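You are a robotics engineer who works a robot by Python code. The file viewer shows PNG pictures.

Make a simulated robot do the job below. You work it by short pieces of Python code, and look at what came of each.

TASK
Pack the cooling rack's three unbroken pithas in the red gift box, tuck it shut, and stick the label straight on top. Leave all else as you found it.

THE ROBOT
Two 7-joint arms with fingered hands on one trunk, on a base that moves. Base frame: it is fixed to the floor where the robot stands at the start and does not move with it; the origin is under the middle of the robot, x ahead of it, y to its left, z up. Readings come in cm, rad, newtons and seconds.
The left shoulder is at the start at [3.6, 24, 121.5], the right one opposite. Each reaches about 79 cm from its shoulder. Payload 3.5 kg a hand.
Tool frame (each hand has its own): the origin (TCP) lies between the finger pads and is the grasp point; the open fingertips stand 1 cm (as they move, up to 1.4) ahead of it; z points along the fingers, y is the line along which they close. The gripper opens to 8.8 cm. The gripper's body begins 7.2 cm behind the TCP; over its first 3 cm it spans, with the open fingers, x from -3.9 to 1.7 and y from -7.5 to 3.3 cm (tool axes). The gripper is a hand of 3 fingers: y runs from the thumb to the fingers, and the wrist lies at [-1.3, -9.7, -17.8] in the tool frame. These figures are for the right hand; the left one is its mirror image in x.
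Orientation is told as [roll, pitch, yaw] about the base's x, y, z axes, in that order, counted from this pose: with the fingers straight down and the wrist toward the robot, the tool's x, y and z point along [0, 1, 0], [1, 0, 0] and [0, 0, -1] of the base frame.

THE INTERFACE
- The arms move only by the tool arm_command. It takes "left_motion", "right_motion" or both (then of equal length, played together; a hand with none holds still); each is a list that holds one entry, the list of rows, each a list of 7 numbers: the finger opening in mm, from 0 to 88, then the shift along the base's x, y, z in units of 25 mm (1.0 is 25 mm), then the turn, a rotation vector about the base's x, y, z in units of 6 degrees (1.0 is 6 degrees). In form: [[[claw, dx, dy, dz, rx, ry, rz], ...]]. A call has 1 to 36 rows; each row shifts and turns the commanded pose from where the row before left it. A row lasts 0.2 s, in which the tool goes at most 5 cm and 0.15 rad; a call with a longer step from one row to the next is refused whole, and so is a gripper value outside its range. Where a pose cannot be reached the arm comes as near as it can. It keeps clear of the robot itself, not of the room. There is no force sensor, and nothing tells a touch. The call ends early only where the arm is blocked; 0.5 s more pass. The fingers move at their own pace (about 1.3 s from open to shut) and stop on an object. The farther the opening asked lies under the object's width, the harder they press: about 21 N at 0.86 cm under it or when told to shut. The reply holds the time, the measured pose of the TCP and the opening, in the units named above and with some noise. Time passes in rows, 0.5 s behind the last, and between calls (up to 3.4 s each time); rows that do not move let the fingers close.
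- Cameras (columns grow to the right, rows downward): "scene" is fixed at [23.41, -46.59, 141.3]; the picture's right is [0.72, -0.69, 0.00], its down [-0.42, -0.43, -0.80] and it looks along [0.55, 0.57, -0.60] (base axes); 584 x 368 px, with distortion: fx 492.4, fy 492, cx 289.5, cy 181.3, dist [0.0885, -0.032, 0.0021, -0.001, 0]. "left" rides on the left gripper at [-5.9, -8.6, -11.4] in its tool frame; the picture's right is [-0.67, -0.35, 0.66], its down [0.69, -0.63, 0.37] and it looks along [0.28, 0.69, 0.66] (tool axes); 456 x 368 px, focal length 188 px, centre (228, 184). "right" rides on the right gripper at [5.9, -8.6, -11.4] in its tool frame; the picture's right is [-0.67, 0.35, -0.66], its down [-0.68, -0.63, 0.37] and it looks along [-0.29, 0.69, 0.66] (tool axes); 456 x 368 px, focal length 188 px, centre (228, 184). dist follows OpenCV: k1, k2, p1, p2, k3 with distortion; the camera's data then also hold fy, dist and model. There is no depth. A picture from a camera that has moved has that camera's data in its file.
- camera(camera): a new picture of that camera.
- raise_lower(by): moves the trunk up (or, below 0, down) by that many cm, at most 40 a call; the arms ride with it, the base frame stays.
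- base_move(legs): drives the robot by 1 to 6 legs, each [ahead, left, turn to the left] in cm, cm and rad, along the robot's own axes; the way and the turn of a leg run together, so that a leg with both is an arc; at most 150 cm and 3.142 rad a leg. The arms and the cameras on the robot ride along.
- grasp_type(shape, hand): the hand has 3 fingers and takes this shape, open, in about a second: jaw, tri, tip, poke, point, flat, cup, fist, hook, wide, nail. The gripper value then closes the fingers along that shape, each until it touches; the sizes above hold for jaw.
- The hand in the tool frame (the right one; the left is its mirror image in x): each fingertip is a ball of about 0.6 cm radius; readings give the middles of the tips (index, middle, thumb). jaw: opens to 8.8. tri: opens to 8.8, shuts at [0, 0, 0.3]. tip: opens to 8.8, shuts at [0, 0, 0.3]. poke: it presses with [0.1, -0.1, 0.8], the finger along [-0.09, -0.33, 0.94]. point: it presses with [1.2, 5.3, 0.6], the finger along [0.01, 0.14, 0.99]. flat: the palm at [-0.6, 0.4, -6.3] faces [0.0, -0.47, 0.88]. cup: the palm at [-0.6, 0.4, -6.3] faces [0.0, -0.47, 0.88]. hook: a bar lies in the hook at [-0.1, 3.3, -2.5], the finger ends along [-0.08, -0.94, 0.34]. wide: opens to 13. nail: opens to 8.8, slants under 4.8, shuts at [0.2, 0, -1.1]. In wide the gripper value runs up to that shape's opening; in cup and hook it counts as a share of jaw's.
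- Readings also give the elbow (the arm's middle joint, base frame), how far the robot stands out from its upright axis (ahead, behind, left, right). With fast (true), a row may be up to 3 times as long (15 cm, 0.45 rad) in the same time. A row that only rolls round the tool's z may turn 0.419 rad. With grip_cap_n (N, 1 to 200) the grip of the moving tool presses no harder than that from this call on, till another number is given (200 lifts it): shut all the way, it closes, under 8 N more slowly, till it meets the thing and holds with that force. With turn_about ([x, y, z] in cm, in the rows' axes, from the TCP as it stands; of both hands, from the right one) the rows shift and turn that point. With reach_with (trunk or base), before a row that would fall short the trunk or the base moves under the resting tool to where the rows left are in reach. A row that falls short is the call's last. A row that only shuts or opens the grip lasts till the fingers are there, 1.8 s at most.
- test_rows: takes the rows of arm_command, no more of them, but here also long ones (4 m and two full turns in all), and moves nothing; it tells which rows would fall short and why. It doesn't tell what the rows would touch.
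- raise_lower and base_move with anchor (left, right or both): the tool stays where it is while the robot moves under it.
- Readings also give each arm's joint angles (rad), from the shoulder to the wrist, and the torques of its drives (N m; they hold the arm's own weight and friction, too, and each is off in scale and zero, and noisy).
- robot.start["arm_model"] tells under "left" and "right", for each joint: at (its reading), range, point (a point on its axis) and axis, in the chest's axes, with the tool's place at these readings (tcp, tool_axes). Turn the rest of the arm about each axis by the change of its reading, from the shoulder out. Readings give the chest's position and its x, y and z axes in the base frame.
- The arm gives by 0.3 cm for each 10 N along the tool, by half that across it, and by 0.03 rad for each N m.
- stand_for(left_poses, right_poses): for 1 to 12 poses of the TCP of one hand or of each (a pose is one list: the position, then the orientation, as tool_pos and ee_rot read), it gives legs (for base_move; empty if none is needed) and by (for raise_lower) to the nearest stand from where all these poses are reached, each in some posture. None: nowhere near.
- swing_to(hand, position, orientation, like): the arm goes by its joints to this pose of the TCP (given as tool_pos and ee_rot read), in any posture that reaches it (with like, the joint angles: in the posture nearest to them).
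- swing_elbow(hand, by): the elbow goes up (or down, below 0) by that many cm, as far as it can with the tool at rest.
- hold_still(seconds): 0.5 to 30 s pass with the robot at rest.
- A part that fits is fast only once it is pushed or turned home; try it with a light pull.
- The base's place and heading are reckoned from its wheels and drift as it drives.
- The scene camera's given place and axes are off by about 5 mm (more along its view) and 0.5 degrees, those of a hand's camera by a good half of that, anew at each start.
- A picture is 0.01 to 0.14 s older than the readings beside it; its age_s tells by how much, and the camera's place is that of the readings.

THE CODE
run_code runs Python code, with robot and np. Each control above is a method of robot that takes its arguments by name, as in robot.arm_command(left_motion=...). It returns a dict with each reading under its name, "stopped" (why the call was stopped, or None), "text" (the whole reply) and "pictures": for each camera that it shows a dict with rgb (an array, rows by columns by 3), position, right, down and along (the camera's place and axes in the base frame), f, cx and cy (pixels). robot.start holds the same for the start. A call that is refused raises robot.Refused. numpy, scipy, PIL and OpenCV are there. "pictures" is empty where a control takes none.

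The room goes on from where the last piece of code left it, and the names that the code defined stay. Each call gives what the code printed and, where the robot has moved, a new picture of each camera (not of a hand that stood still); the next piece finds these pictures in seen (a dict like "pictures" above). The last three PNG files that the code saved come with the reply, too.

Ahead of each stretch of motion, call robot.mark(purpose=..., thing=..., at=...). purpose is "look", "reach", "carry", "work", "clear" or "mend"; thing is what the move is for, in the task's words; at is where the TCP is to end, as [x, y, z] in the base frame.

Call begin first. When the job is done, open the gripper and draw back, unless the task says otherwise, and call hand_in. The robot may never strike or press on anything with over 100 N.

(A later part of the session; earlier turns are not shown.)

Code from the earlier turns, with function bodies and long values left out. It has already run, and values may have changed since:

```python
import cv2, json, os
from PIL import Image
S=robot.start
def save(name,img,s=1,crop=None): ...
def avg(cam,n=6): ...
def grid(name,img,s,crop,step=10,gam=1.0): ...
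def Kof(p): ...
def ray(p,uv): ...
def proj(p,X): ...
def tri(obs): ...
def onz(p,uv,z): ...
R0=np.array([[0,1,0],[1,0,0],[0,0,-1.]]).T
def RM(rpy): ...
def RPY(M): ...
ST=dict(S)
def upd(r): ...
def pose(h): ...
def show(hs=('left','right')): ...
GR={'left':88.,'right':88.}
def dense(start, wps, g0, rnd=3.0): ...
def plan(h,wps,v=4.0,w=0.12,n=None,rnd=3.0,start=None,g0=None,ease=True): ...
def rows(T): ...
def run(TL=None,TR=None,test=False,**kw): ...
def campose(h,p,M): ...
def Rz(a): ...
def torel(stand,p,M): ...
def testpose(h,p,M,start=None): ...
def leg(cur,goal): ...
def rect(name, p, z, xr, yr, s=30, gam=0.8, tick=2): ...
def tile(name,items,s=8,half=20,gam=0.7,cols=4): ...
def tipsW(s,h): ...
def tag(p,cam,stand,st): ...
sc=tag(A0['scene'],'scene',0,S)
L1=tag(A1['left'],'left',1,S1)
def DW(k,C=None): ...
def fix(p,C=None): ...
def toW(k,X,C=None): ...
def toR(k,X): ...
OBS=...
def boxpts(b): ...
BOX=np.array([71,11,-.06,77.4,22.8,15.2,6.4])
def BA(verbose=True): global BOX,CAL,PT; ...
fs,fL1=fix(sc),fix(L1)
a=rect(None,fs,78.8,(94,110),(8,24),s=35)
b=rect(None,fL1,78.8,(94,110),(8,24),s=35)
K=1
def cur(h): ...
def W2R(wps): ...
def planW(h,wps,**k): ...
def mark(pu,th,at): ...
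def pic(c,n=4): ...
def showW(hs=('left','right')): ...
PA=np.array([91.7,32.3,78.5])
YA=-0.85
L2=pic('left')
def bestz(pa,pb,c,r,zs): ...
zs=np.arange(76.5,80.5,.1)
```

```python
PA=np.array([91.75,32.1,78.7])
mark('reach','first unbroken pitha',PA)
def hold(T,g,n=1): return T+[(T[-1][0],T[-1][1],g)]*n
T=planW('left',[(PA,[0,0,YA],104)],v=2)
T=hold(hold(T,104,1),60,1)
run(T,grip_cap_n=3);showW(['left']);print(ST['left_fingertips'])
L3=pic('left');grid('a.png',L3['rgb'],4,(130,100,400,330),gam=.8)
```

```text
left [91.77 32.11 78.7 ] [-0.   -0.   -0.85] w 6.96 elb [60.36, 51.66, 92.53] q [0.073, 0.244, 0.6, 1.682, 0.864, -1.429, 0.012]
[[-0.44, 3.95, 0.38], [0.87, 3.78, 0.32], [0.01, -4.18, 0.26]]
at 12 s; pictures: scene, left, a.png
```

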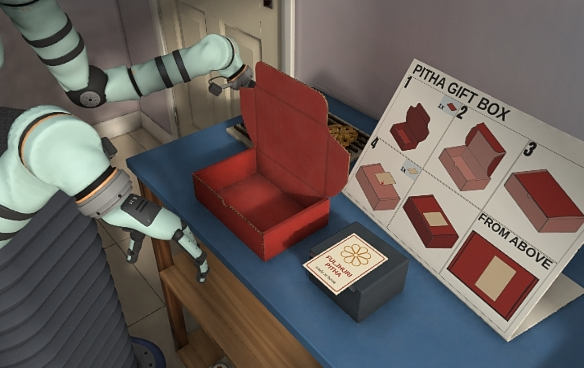

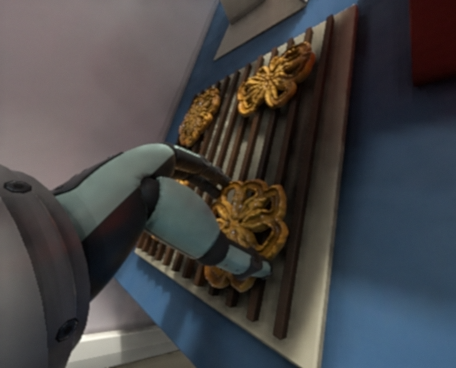

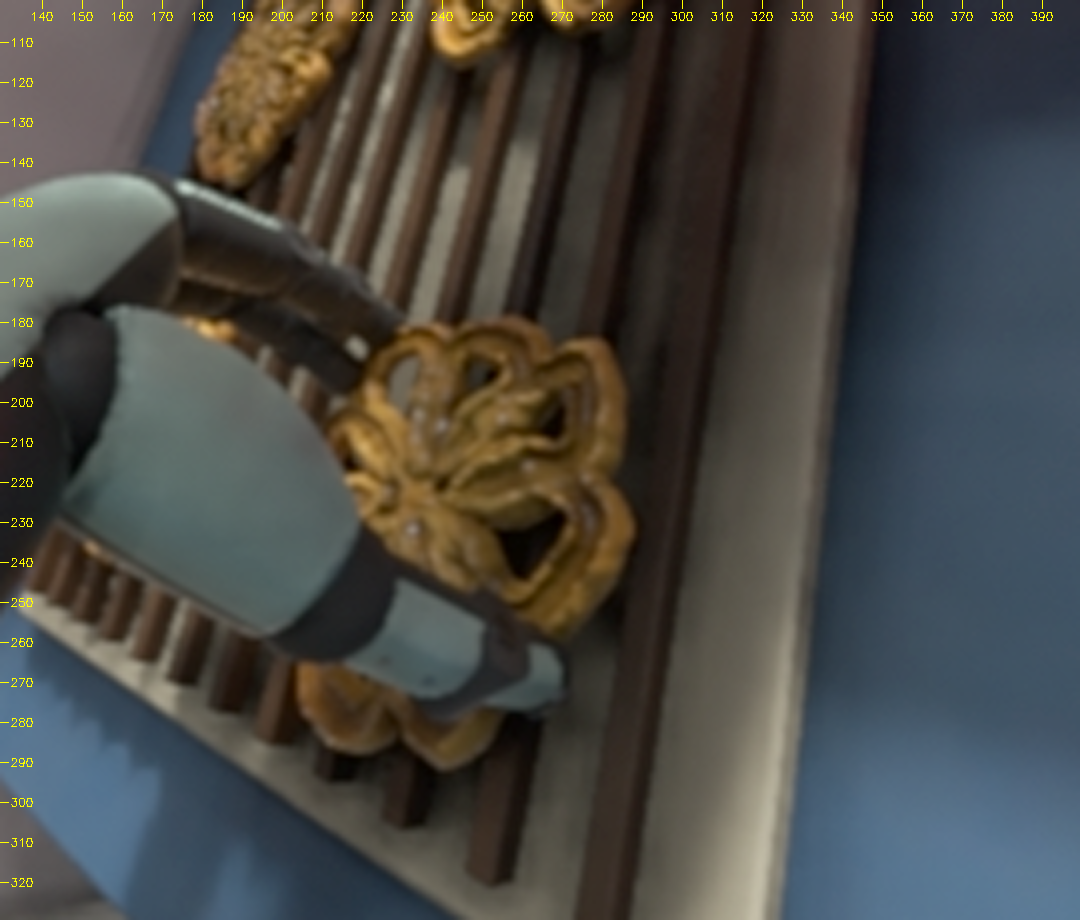

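```python
mark('carry','first unbroken pitha',[71.6,6.7,77.7])
run(planW('left',[([91.75,32.1,82],None),([87,37,88],None)],v=2.5,rnd=2));showW(['left']);print(ST['left_fingertips'])
L4=pic('left');grid('a.png',L4['rgb'],4,(130,100,400,330),gam=.8)
def intool(h,p,uv,z):
    P,M=cur(h);o,d=ray(fix(p),uv);o=M.T@(o-P);d=M.T@d;return o+d*(z-o[2])/d[2]
def recttool(name,h,p,z=-0.1,r=7,s=50):
    P,M=cur(h);q=fix(p);q=dict(q);q['position']=M.T@(q['position']-P)
    F=R0  # show as if the hand were at zero orientation
    q['position']=F@q['position']
    for k in['right','down','along']:q[k]=F@M.T@q[k]
    return rect(name,q,-z,(-r,r),(-r,r),s=s,tick=1)
recttool('b.png','left',L4,-0.1)
```

```text
left [87.12 36.88 88.11] [-0.   -0.   -0.85] w 6.73 elb [58.63, 55.61, 92.94] q [-0.051, 0.243, 0.693, 2.112, 1.126, -1.857, 0.29]
[[-0.44, 3.95, 0.38], [0.87, 3.78, 0.32], [0.03, -4.19, 0.22]]
at 14 s; pictures: scene, left, a.png, b.png
```

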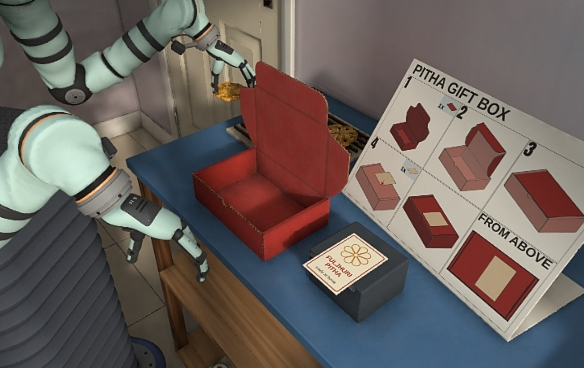

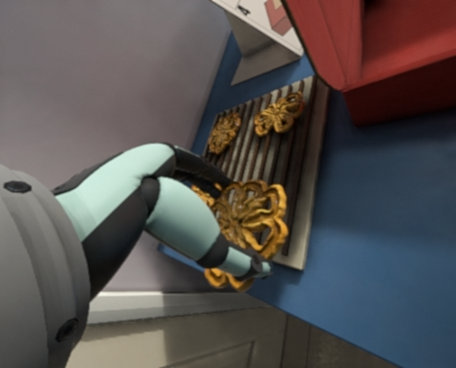

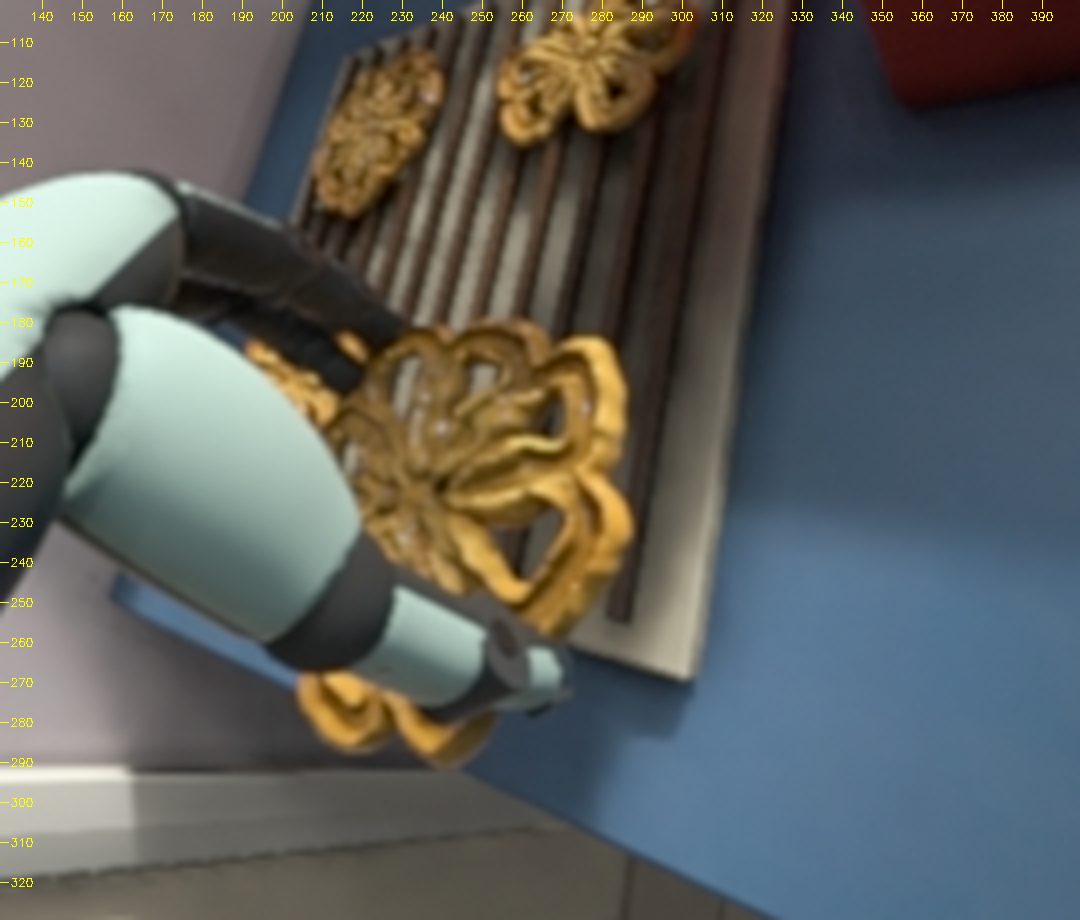

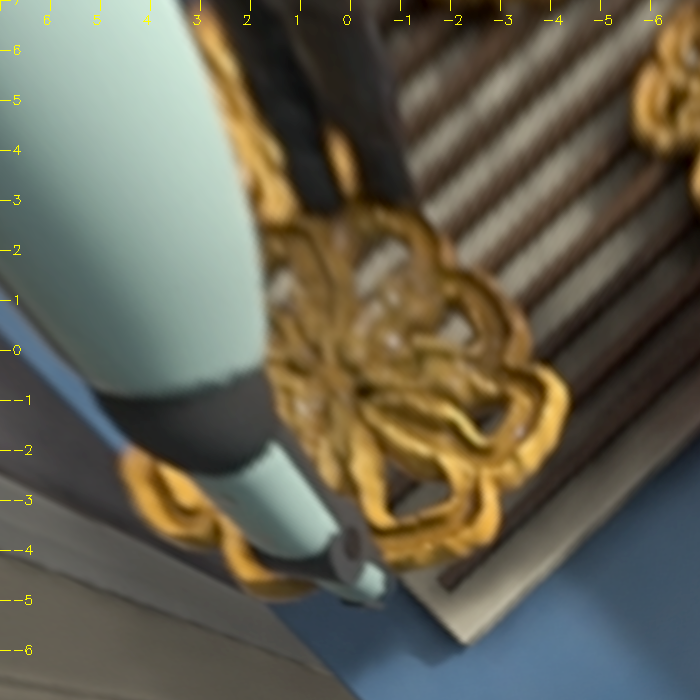

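```python
def B2W(u,v,z,b=None):
    b=BOX if b is None else b
    return np.array([b[0],b[1],0])+Rz(b[2])@np.array([u,v,0])+[0,0,z]
D1=B2W(0.3,-4.7,77.95);print(D1)
T=planW('left',[([73,37,88],None),([71.9,22,88],None),(D1+[0,0,9],None),(D1+[0,0,1.2],None)],v=3.5,rnd=5)
r=run(T,test=True)
if 'every row' in r['text']:
    mark('carry','first unbroken pitha',D1)
    run(T);showW(['left'])
    L5=pic('left');S5=dict(ST);grid('a.png',L5['rgb'],3,(100,0,456,368),gam=.7)
    s5=pic('scene');grid('b.png',s5['rgb'],5,(170,110,350,270),gam=.7)
```

```text
[71.88  6.64 77.95]
every row is in reach
left fingertips at the last pose, as now bent (base frame): [[73.2, 2.2, 78.7], [74.1, 3.2, 78.8], [68.3, 8.7, 78.9]]
left [71.84  6.64 79.04] [-0.   -0.   -0.85] w 6.71 elb [62.49, 42.39, 93.83] q [0.353, 0.241, -0.344, 1.613, 0.374, -1.473, 1.068]
at 18 s; pictures: scene, left, a.png, b.png
```

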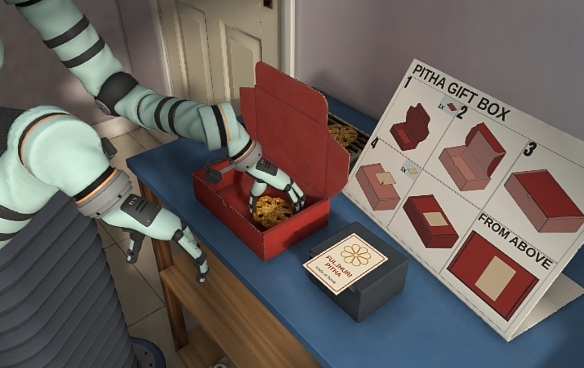

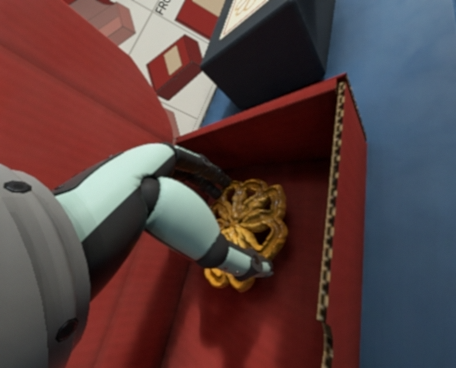

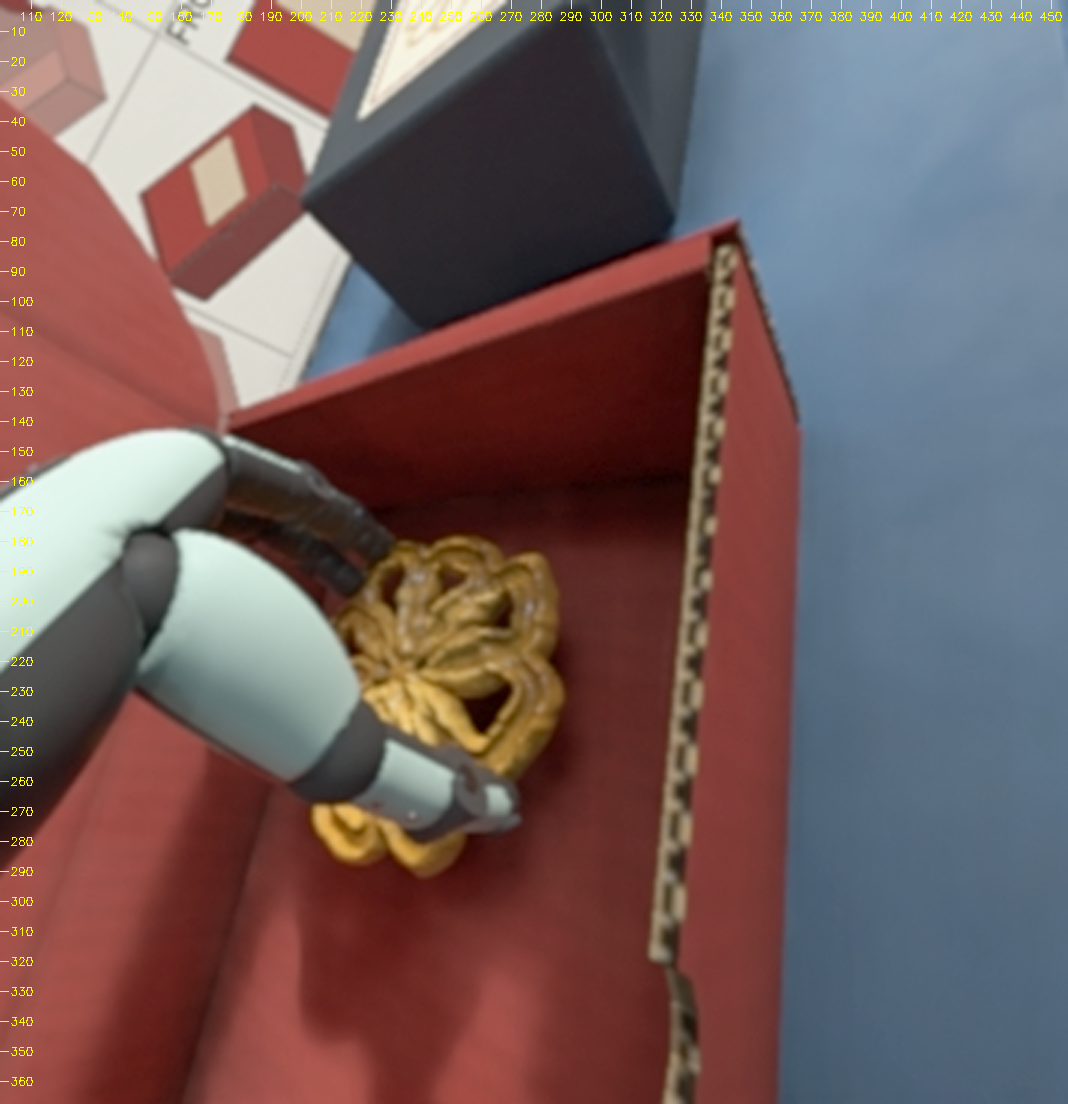

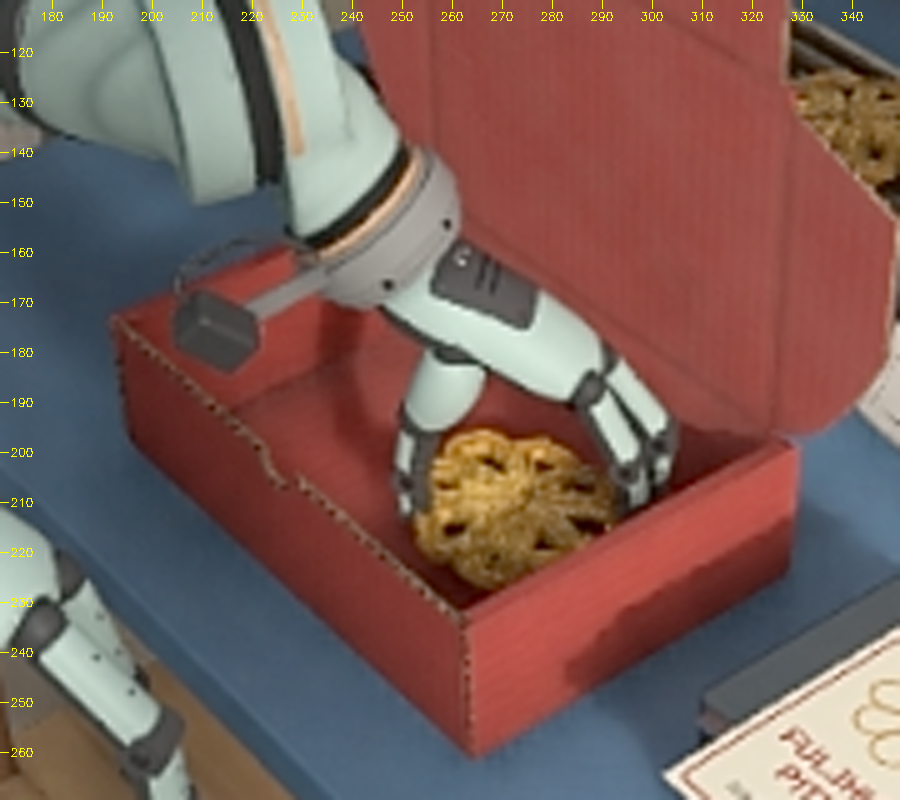

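```python
f5=fix(L5)
print('FRt',onz(f5,(345.5,73.5),82.69),'FRb',onz(f5,(366.5,142),76.38),'inner right floor',onz(f5,(300,162),76.7),'inner top',onz(f5,(336,88),82.69),'notch',onz(f5,(323,320),82.69))
PB=np.array([104.2,30.3,78.7]);YB=-0.85
D1[2]=77.9
T=planW('left',[(D1,None)],v=.7);T=hold(hold(T,60,1),86,1)
run(T);showW(['left'])
mark('reach','second unbroken pitha',PB)
T=planW('left',[(D1+[0,0,9.5],None,86),([71.9,22,88.5],None,95),([73,37,88.5],None,104),([90,37,88],None),(PB+[0,0,6],[0,0,YB],104)],v=4.3,rnd=5)
run(T);showW(['left'])
L6=pic('left');rect('b.png',fix(L6),78.8,(96,111),(10,38),s=40,tick=1)
s6=pic('scene');grid('a.png',s6['rgb'],5,(170,110,350,270),gam=.7)
```

```text
FRt [63.45  0.42 82.69] FRb [63.49  0.41 76.38] inner right floor [68.02  1.28 76.7 ] inner top [63.86  1.1  82.69] notch [64.27 10.81 82.69]
left [71.95  6.77 77.9 ] [-0.   -0.   -0.85] w 8.6 elb [62.45, 42.32, 93.57] q [0.347, 0.243, -0.356, 1.583, 0.351, -1.428, 1.066]
left [103.98  30.25  84.79] [-0.    0.   -0.85] w 10.46 elb [75.35, 54.61, 103.7] q [0.243, 0.883, 0.15, 1.223, 1.229, -1.143, 0.155]
at 25 s; pictures: scene, left, b.png, a.png
```

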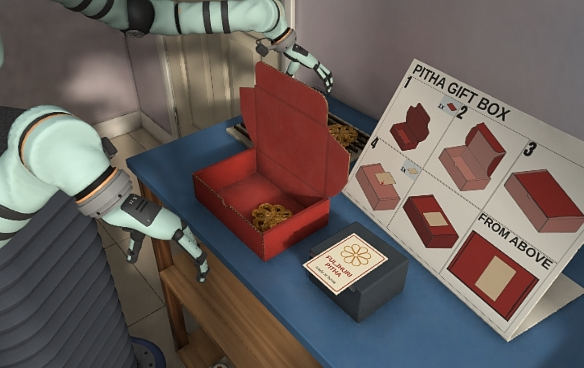

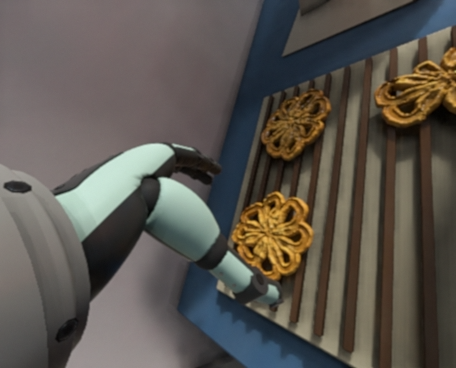

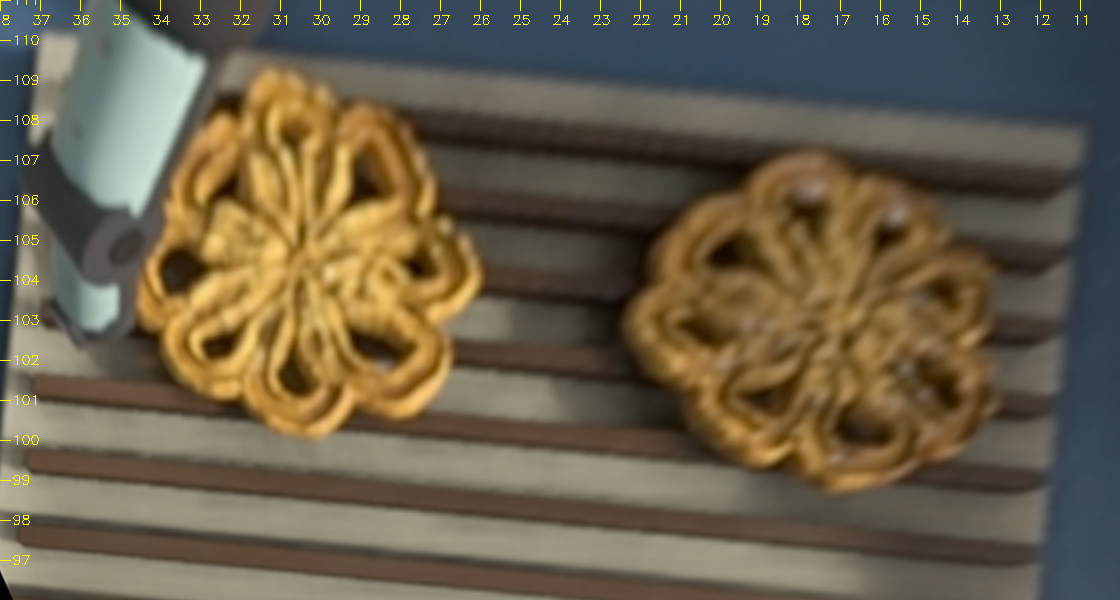

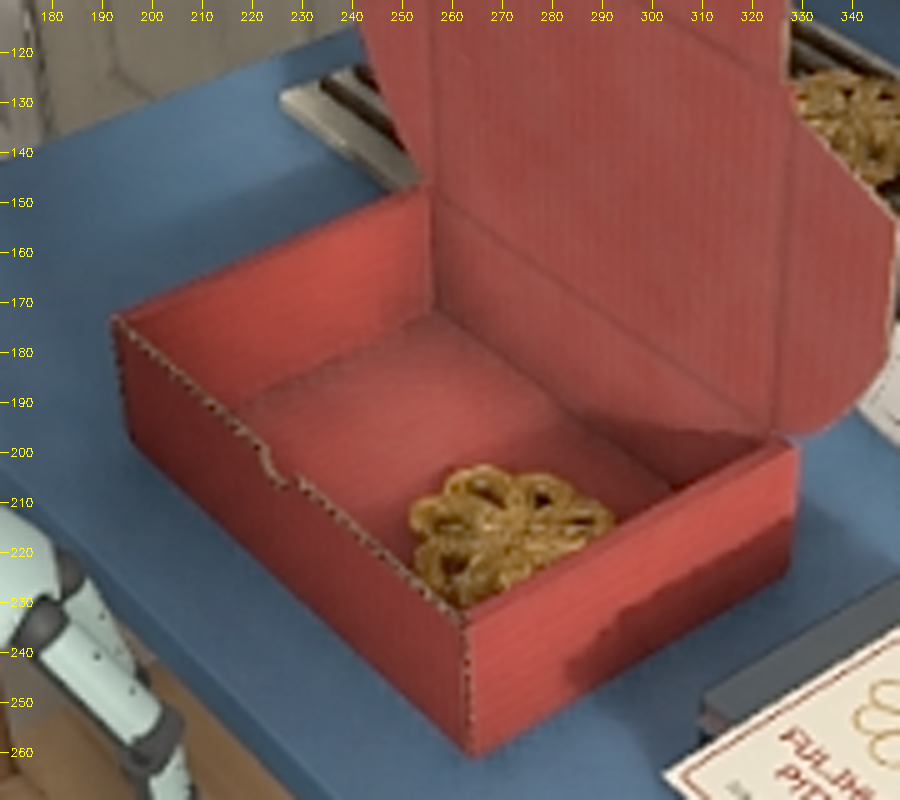

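```python
PB=np.array([104.5,30.35,78.7]);YB=-1.1
T=planW('left',[(PB+[0,0,2],[0,0,YB],104),(PB,None,104)],v=2,w=.08,rnd=1)
T=hold(hold(T,104,1),60,1)
run(T,grip_cap_n=3);showW(['left']);print(ST['left_fingertips'])
if 6.3<ST['left_width']<9:
    mark('carry','second unbroken pitha',B2W(0,4.5,77.9))
    run(planW('left',[(PB+[0,0,4],None),([88,37.5,88],[0,0,-.85])],v=3,rnd=3));showW(['left'])
L7=pic('left');recttool('b.png','left',L7,-0.1)
rect('a.png',fix(s6),77.9,(62,82),(-2,25),s=30,tick=1)
```

```text
left [104.64  30.28  78.65] [ 0.01 -0.   -1.1 ] w 7.23 elb [75.94, 50.51, 102.64] q [0.368, 0.812, 0.148, 0.852, 1.435, -1.051, -0.473]
[[-0.48, 3.8, 0.34], [1.0, 4.21, 0.29], [-0.01, -4.18, 0.23]]
left [88.18 37.6  87.91] [ 0.   -0.   -0.85] w 7.1 elb [66.59, 68.15, 103.14] q [-0.356, 0.829, 0.351, 2.059, 1.143, -1.295, 0.588]
at 30 s; pictures: scene, left, b.png, a.png
```

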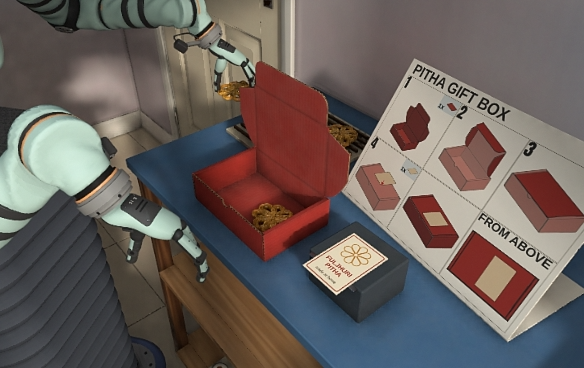

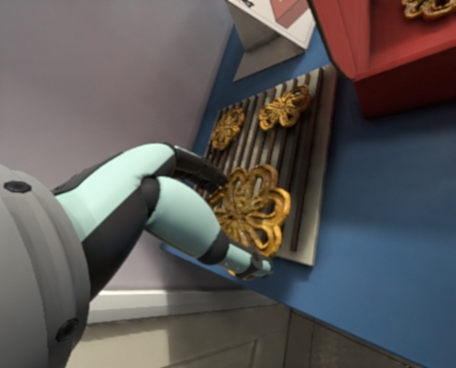

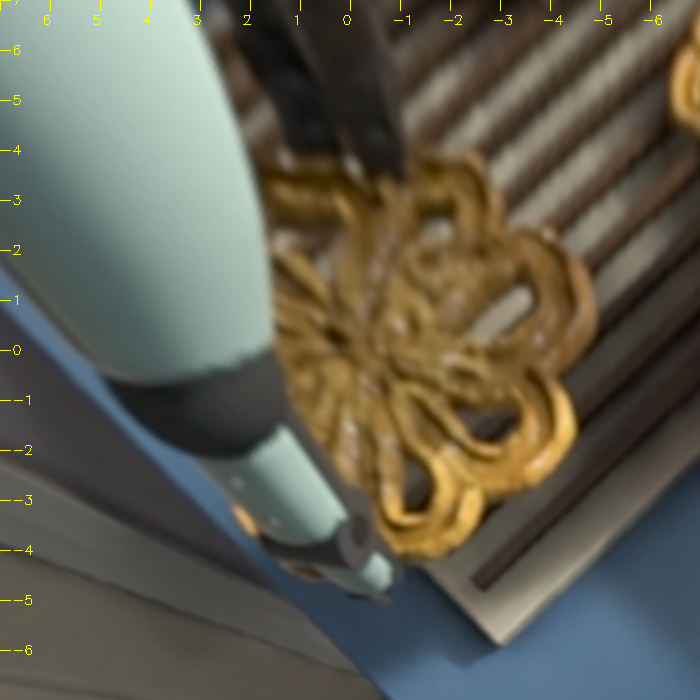

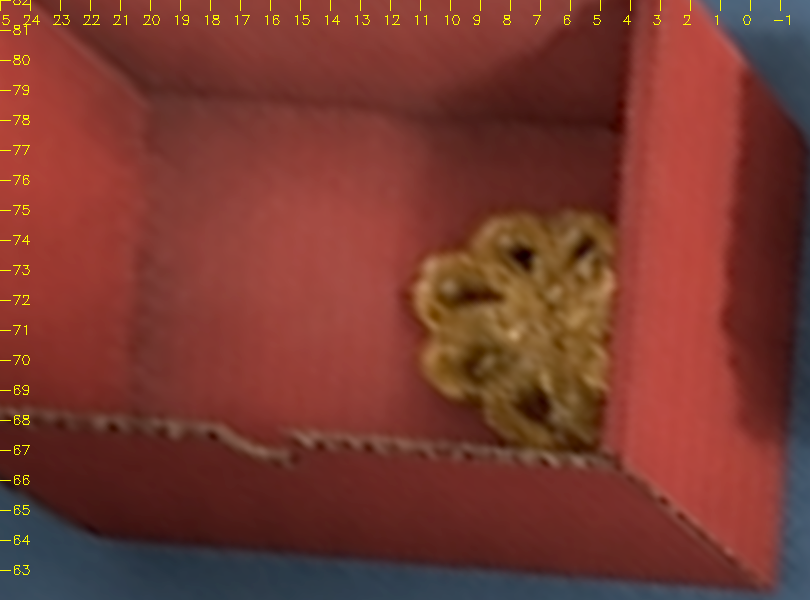

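```python
D2=np.array([72.3,16.45,77.88])
mark('carry','second unbroken pitha',D2)
T=planW('left',[([73,37.5,88],None),(D2+[0,1,10],[0,0,-.8]),(D2+[0,0,1.5],None)],v=3.5,rnd=5)
T=T+planW('left',[(D2,None)],v=.8,start=T[-1][:2] if False else (T[-1][0],T[-1][1].as_matrix()))[1:]
T=hold(hold(T,60,1),88,1)
run(T);showW(['left'])
L8=pic('left');s8=pic('scene');grid('a.png',s8['rgb'],5,(170,110,350,270),gam=.7)
PC=np.array([103.25,17.7,78.7]);YC=-1.1
T=planW('left',[(D2+[0,0,9.5],None,88),([73,37,88.5],None,104),([92,37,88],None),(PC+[0,0,5],[0,0,YC],104)],v=4.3,rnd=5)
T2=planW('left',[(PC,None)],v=2,start=(T[-1][0],T[-1][1].as_matrix()),g0=104)
r=run(T+T2[1:],test=True)
```

```text
left [72.07 16.15 77.93] [-0.   0.  -0.8] w 8.8 elb [62.46, 51.71, 93.22] q [0.094, 0.384, -0.342, 1.892, 0.401, -1.489, 1.133]
every row is in reach
left fingertips at the last pose, as now bent (base frame): [[104.3, 11.6, 78.5], [105.7, 12.2, 78.4], [100.4, 20.8, 78.6]]
at 35 s; pictures: scene, left, a.png
```

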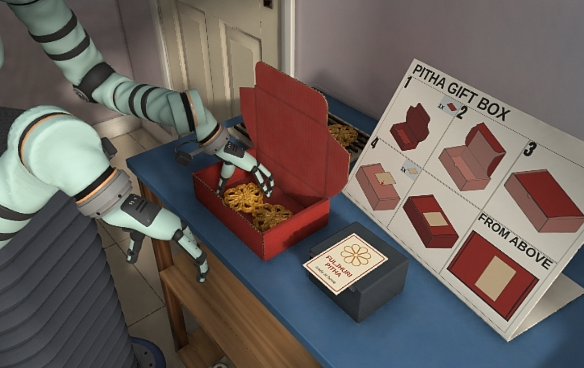

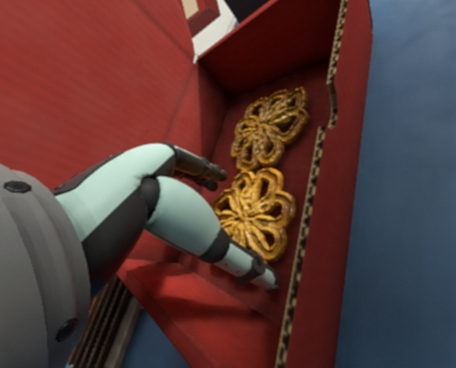

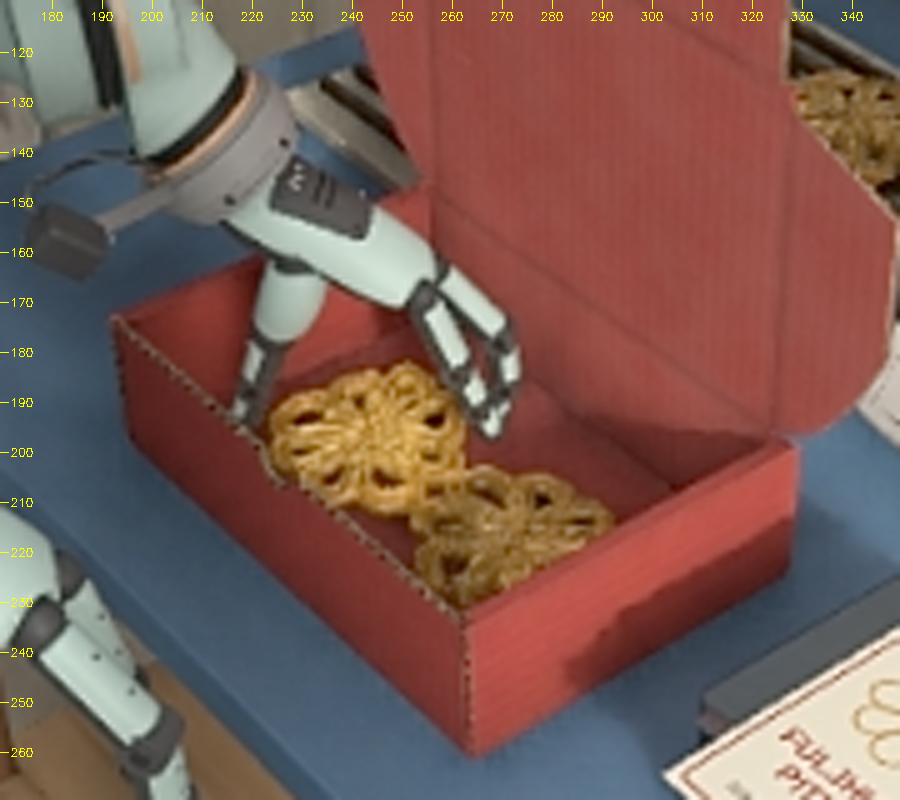

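```python
mark('reach','third unbroken pitha',PC)
run(T);showW(['left'])
L9=pic('left');rect('b.png',fix(L9),78.8,(96,111),(10,25),s=50,tick=1)
rect('a.png',fix(L8),77.9,(62,82),(-2,25),s=30,tick=1)
print(robot.camera(camera='left').keys())
```

```text
left [103.36  18.05  83.59] [-0.   0.  -1.1] w 9.96 elb [76.71, 43.02, 105.2] q [0.634, 0.75, 0.0, 0.82, 1.257, -1.107, -0.195]
dict_keys(['stopped', 'text', 'taken', 'pictures'])
at 38 s; pictures: scene, left, b.png, a.png
```

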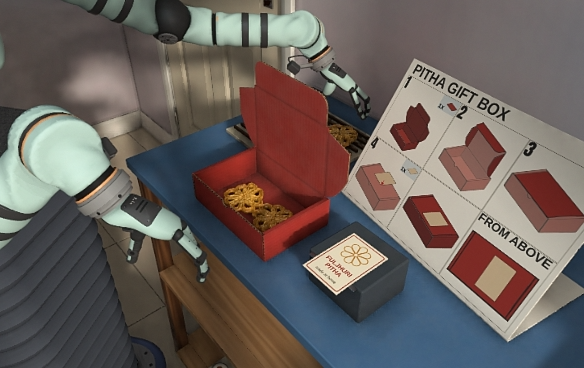

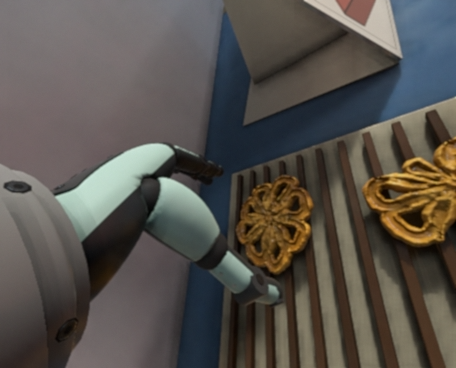

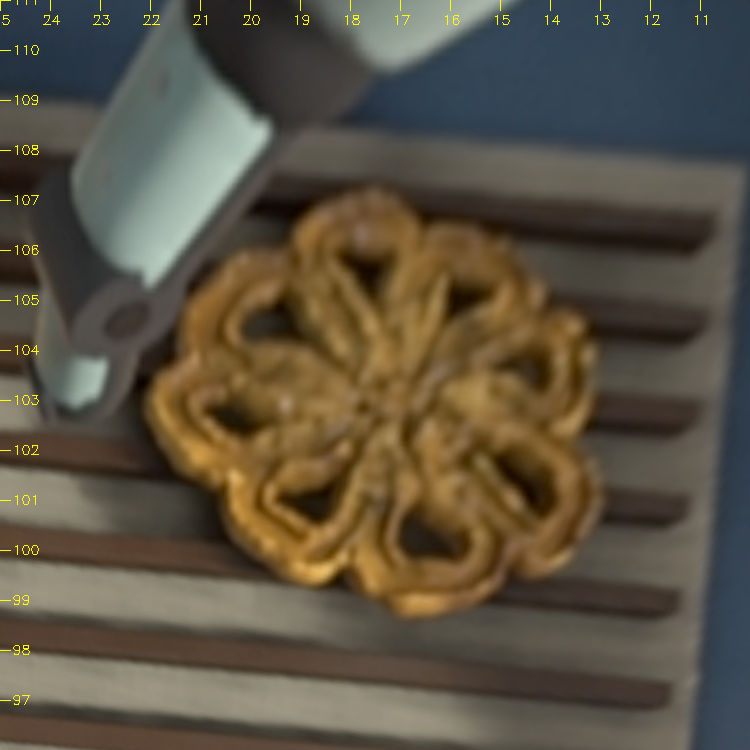

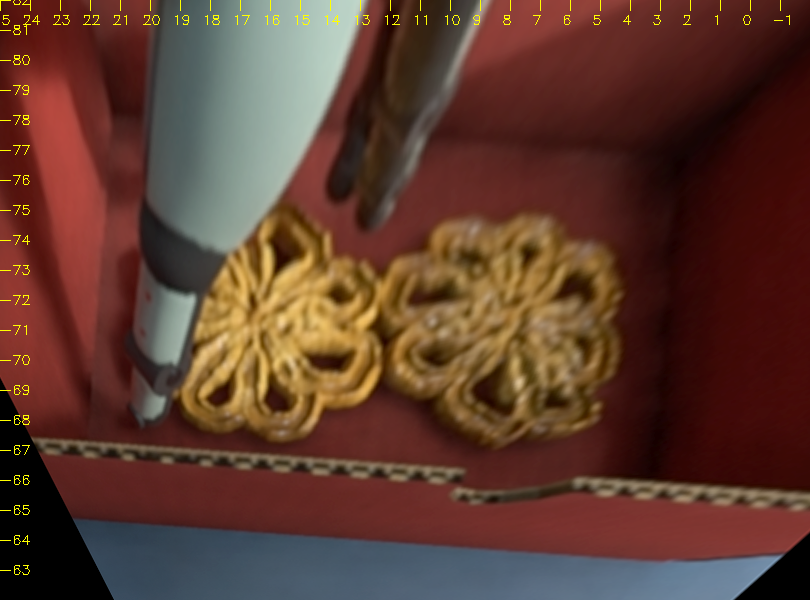

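```python
CMD={}
PC=np.array([103.15,17.5,78.7]);YC=-1.08
T=planW('left',[(PC+[0,0,2],[0,0,YC],104),(PC,None,104)],v=2,w=.08,rnd=1)
T=hold(hold(T,104,1),60,1)
run(T,grip_cap_n=3);showW(['left']);print(ST['left_fingertips'])
if 6.3<ST['left_width']<9:
    mark('carry','third unbroken pitha',B2W(0,0,78.5))
    run(planW('left',[(PC+[0,0,5],None),([92,37,88],[0,0,-.85]),([73,37.5,88],[0,0,-.6]),([71.7,16,87.5],[0,0,-.15])],v=3.5,rnd=4));showW(['left'])
L10=pic('left');s10=pic('scene');recttool('b.png','left',L10,-0.1)
Image.fromarray(np.vstack([np.hstack([rect(None,fix(p),z,(65,78),(1,23),s=22,tick=1) for p in (s10,L8)]) for z in (77.2,77.5,77.8)])).save('a.png')
```

```text
left [103.15  17.3   78.8 ] [ 0.   -0.   -1.08] w 7.12 elb [76.13, 40.44, 104.82] q [0.696, 0.677, -0.01, 0.593, 1.223, -0.93, -0.375]
[[-0.53, 3.91, 0.27], [0.91, 3.98, 0.31], [0.04, -4.76, 0.13]]
left [74.13 36.81 87.72] [-0.   0.  -0.6] w 7.08 elb [64.12, 71.03, 104.01] q [-0.49, 0.843, -0.002, 2.513, 0.684, -1.578, 1.435]
at 44 s; pictures: scene, left, b.png, a.png
```

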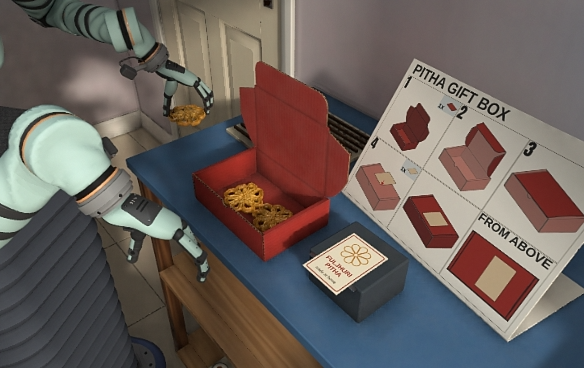

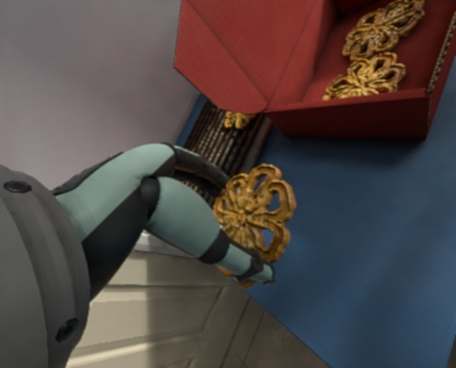

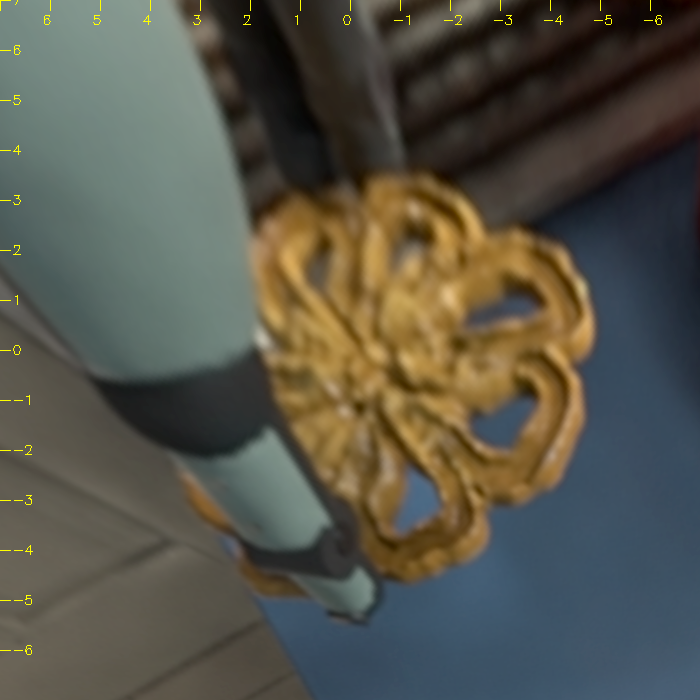

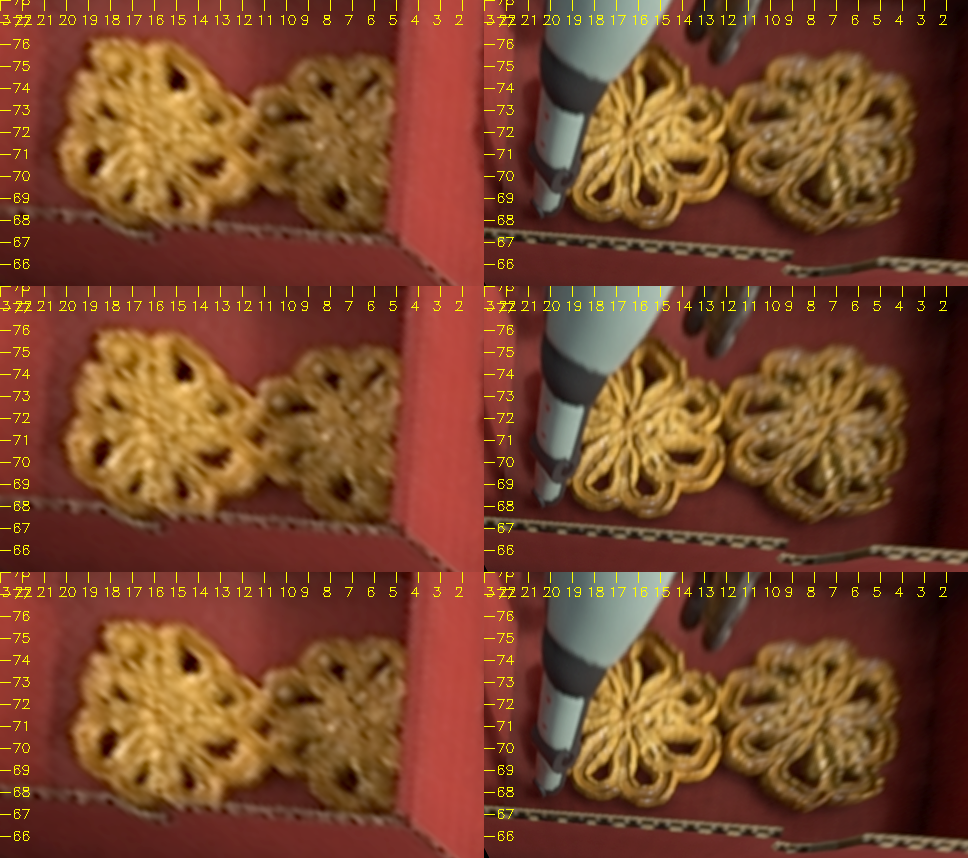

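```python
def upd(r):
    for k,v in r.items():
        if k not in('pictures','text'): ST[k]=v
    if r.get('stopped'): print('STOPPED:',r['stopped'])
    ex=[k for k in r if k not in S and k not in('text',)]
    for k in ex: print('EXTRA',k,r[k])
    return r
print({k:v for k,v in ST.items() if k not in S})
D3=np.array([72.0,12.1,78.55])
T=planW('left',[([71.9,24,87.5],[0,0,-.55]),(D3+[0,0,8],[0,0,-.3]),(D3+[0,0,1.5],None)],v=3.2,rnd=4)
def then(h,T,wps,**k): return T+planW(h,wps,start=(T[-1][0],T[-1][1].as_matrix()),g0=T[-1][2],**k)[1:]
T=then('left',T,[(D3,None)],v=.7)
r=run(T,test=True)
if 'every row' in r['text']:
    mark('carry','third unbroken pitha',D3)
    run(T);showW(['left'])
    L11=pic('left');s11=pic('scene');grid('a.png',s11['rgb'],5,(170,110,350,270),gam=.7);grid('b.png',L11['rgb'],4,(130,100,400,330),gam=.8)
```

```text
{"left joints allow a turn about the tool's z of": [1.047, 0.0], 'cut short': 'leg 1', 'left hand out of reach, approached as far as the arm can': 'row 14 (row 14: joint 4 at its end (1 is at the shoulder); short by 3.1 cm and 0.07 rad)'}
every row is in reach
left fingertips at the last pose, as now bent (base frame): [[75.0, 9.1, 78.5], [75.5, 10.4, 78.5], [67.1, 12.2, 78.6]]
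EXTRA left joints allow a turn about the tool's z of [5.585, -1.047]
left [72.24 11.9  78.74] [ 0.   -0.   -0.31] w 7.07 elb [63.79, 43.9, 94.16] q [0.34, 0.326, -0.503, 1.702, 0.415, -1.923, 1.894]
at 48 s; pictures: scene, left, a.png, b.png
```

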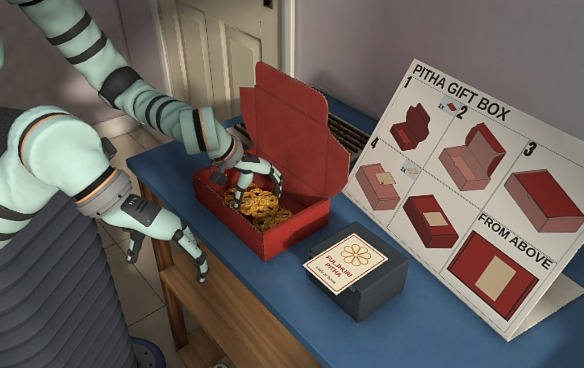

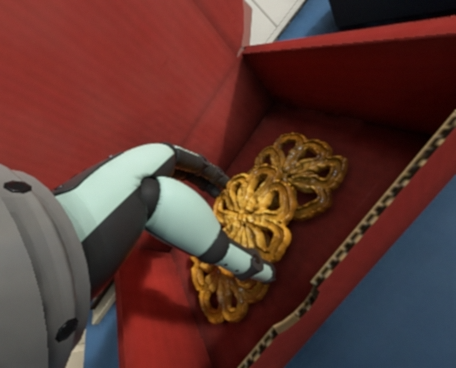

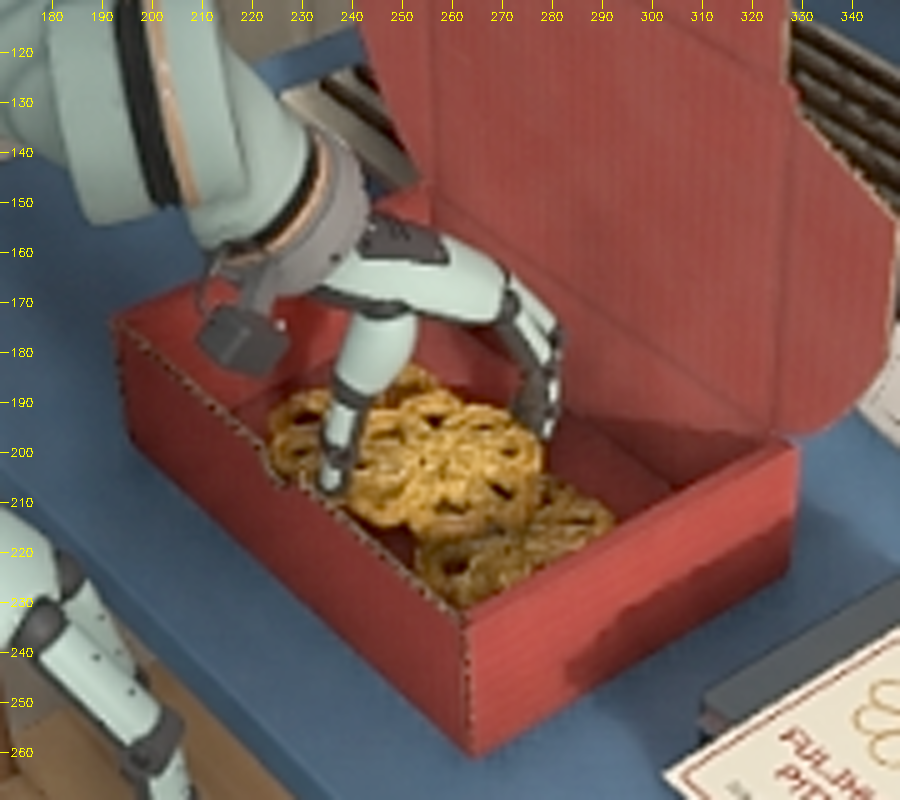

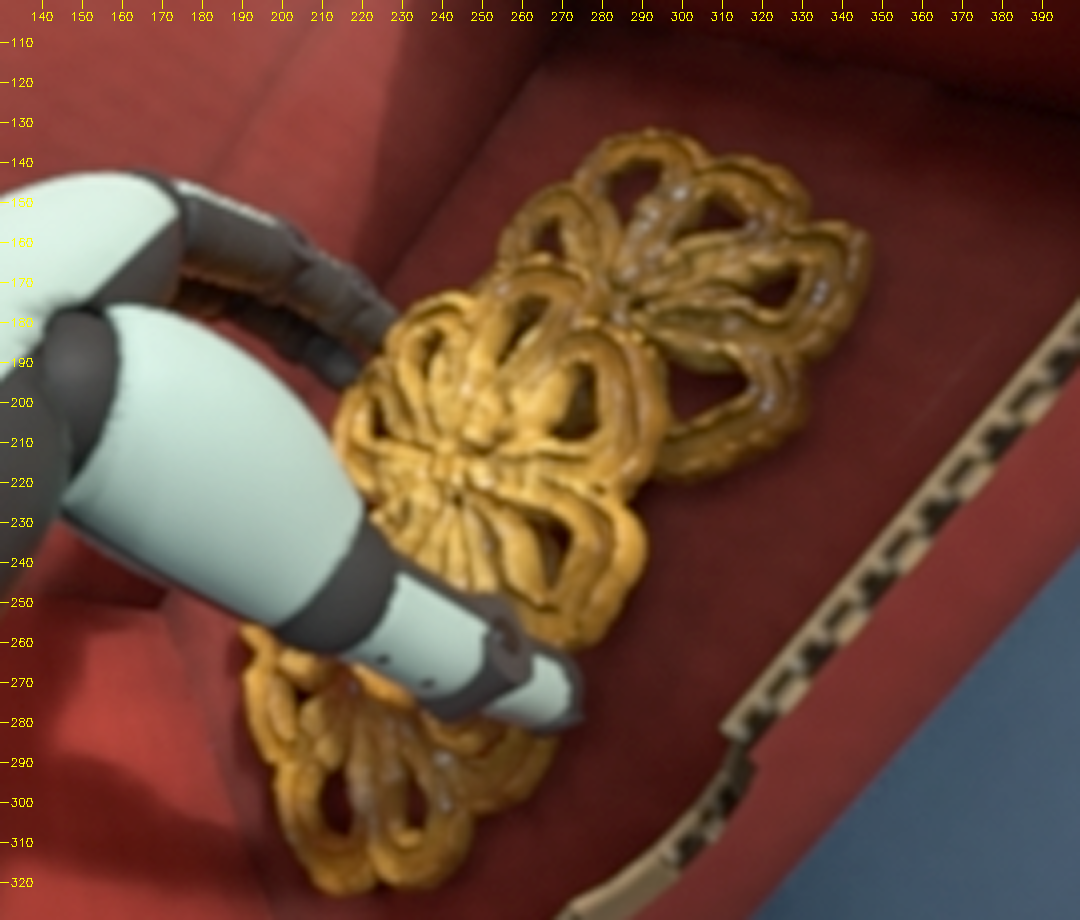

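```python
p,M=cur('left')
T=planW('left',[(p+[-.15,0,-.25],None)],v=.5);T=hold(T,88,1)
mark('clear','third unbroken pitha',p+[0,0,8])
run(T);showW(['left'])
L12=pic('left');grid('b.png',L12['rgb'],4,(130,100,400,330),gam=.8)
standB=np.array([26,14.6,-0.095])
BY=BOX[2]
def axes(y,z):
    y=np.array(y,float);z=np.array(z,float);z/=np.linalg.norm(z);y-=z*(y@z);y/=np.linalg.norm(y);return np.stack([np.cross(y,z),y,z],1)
def carry_from(stand,p,M):
    # reckoned pose now, that becomes (p,M) once the base is at stand
    a,b=torel(stand,p,M);s=ST['robot x, y, heading'];return Rz(s[2])@a+[s[0],s[1],0],Rz(s[2])@b
tl=np.radians(20)
MR=Rz(BY)@axes([1,0,0],[0,np.cos(tl),-np.sin(tl)])
(pr,Mr,_),=W2R([([76,-13,95],MR)])
pr,Mr=carry_from(standB,pr,Mr)
TL=planW('left',[(p+[-.2,0,3],None,88),([70.5,11.8,90],[0,0,-.3],70),([72,11.3,106],[0,0,-.15],45),([77.5,11,109],[0,0,BY],40)],v=3.5,rnd=3)
TR=plan('right',[(pr,Mr,40)],n=len(TL)-1)
print(len(TL),pr);r=run(TL,TR,test=True)
```

```text
EXTRA left joints allow a turn about the tool's z of [5.585, -1.047]
left [71.99 11.93 78.57] [-0.   -0.   -0.31] w 8.83 elb [63.79, 43.9, 94.16] q [0.339, 0.326, -0.508, 1.698, 0.41, -1.916, 1.895]
12 [ 35.32 -16.8   95.  ]
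left hand would fall short: row 8 (row 8: the arm would meet the robot's body; short by 0.3 cm and 0.0 rad; another posture of the arm reaches the last pose; with reach_with the robot looks for a place from which the rows are in reach)
left fingertips at the last pose, as now bent (base frame): [[81.8, 8.8, 108.7], [81.9, 10.2, 108.6], [71.7, 10.2, 108.8]]
right fingertips at the last pose, as now bent (base frame): [[38.1, -20.8, 95.6], [37.8, -21.1, 94.2], [32.7, -12.5, 95.2]]
at 49 s; pictures: scene, left, b.png
```

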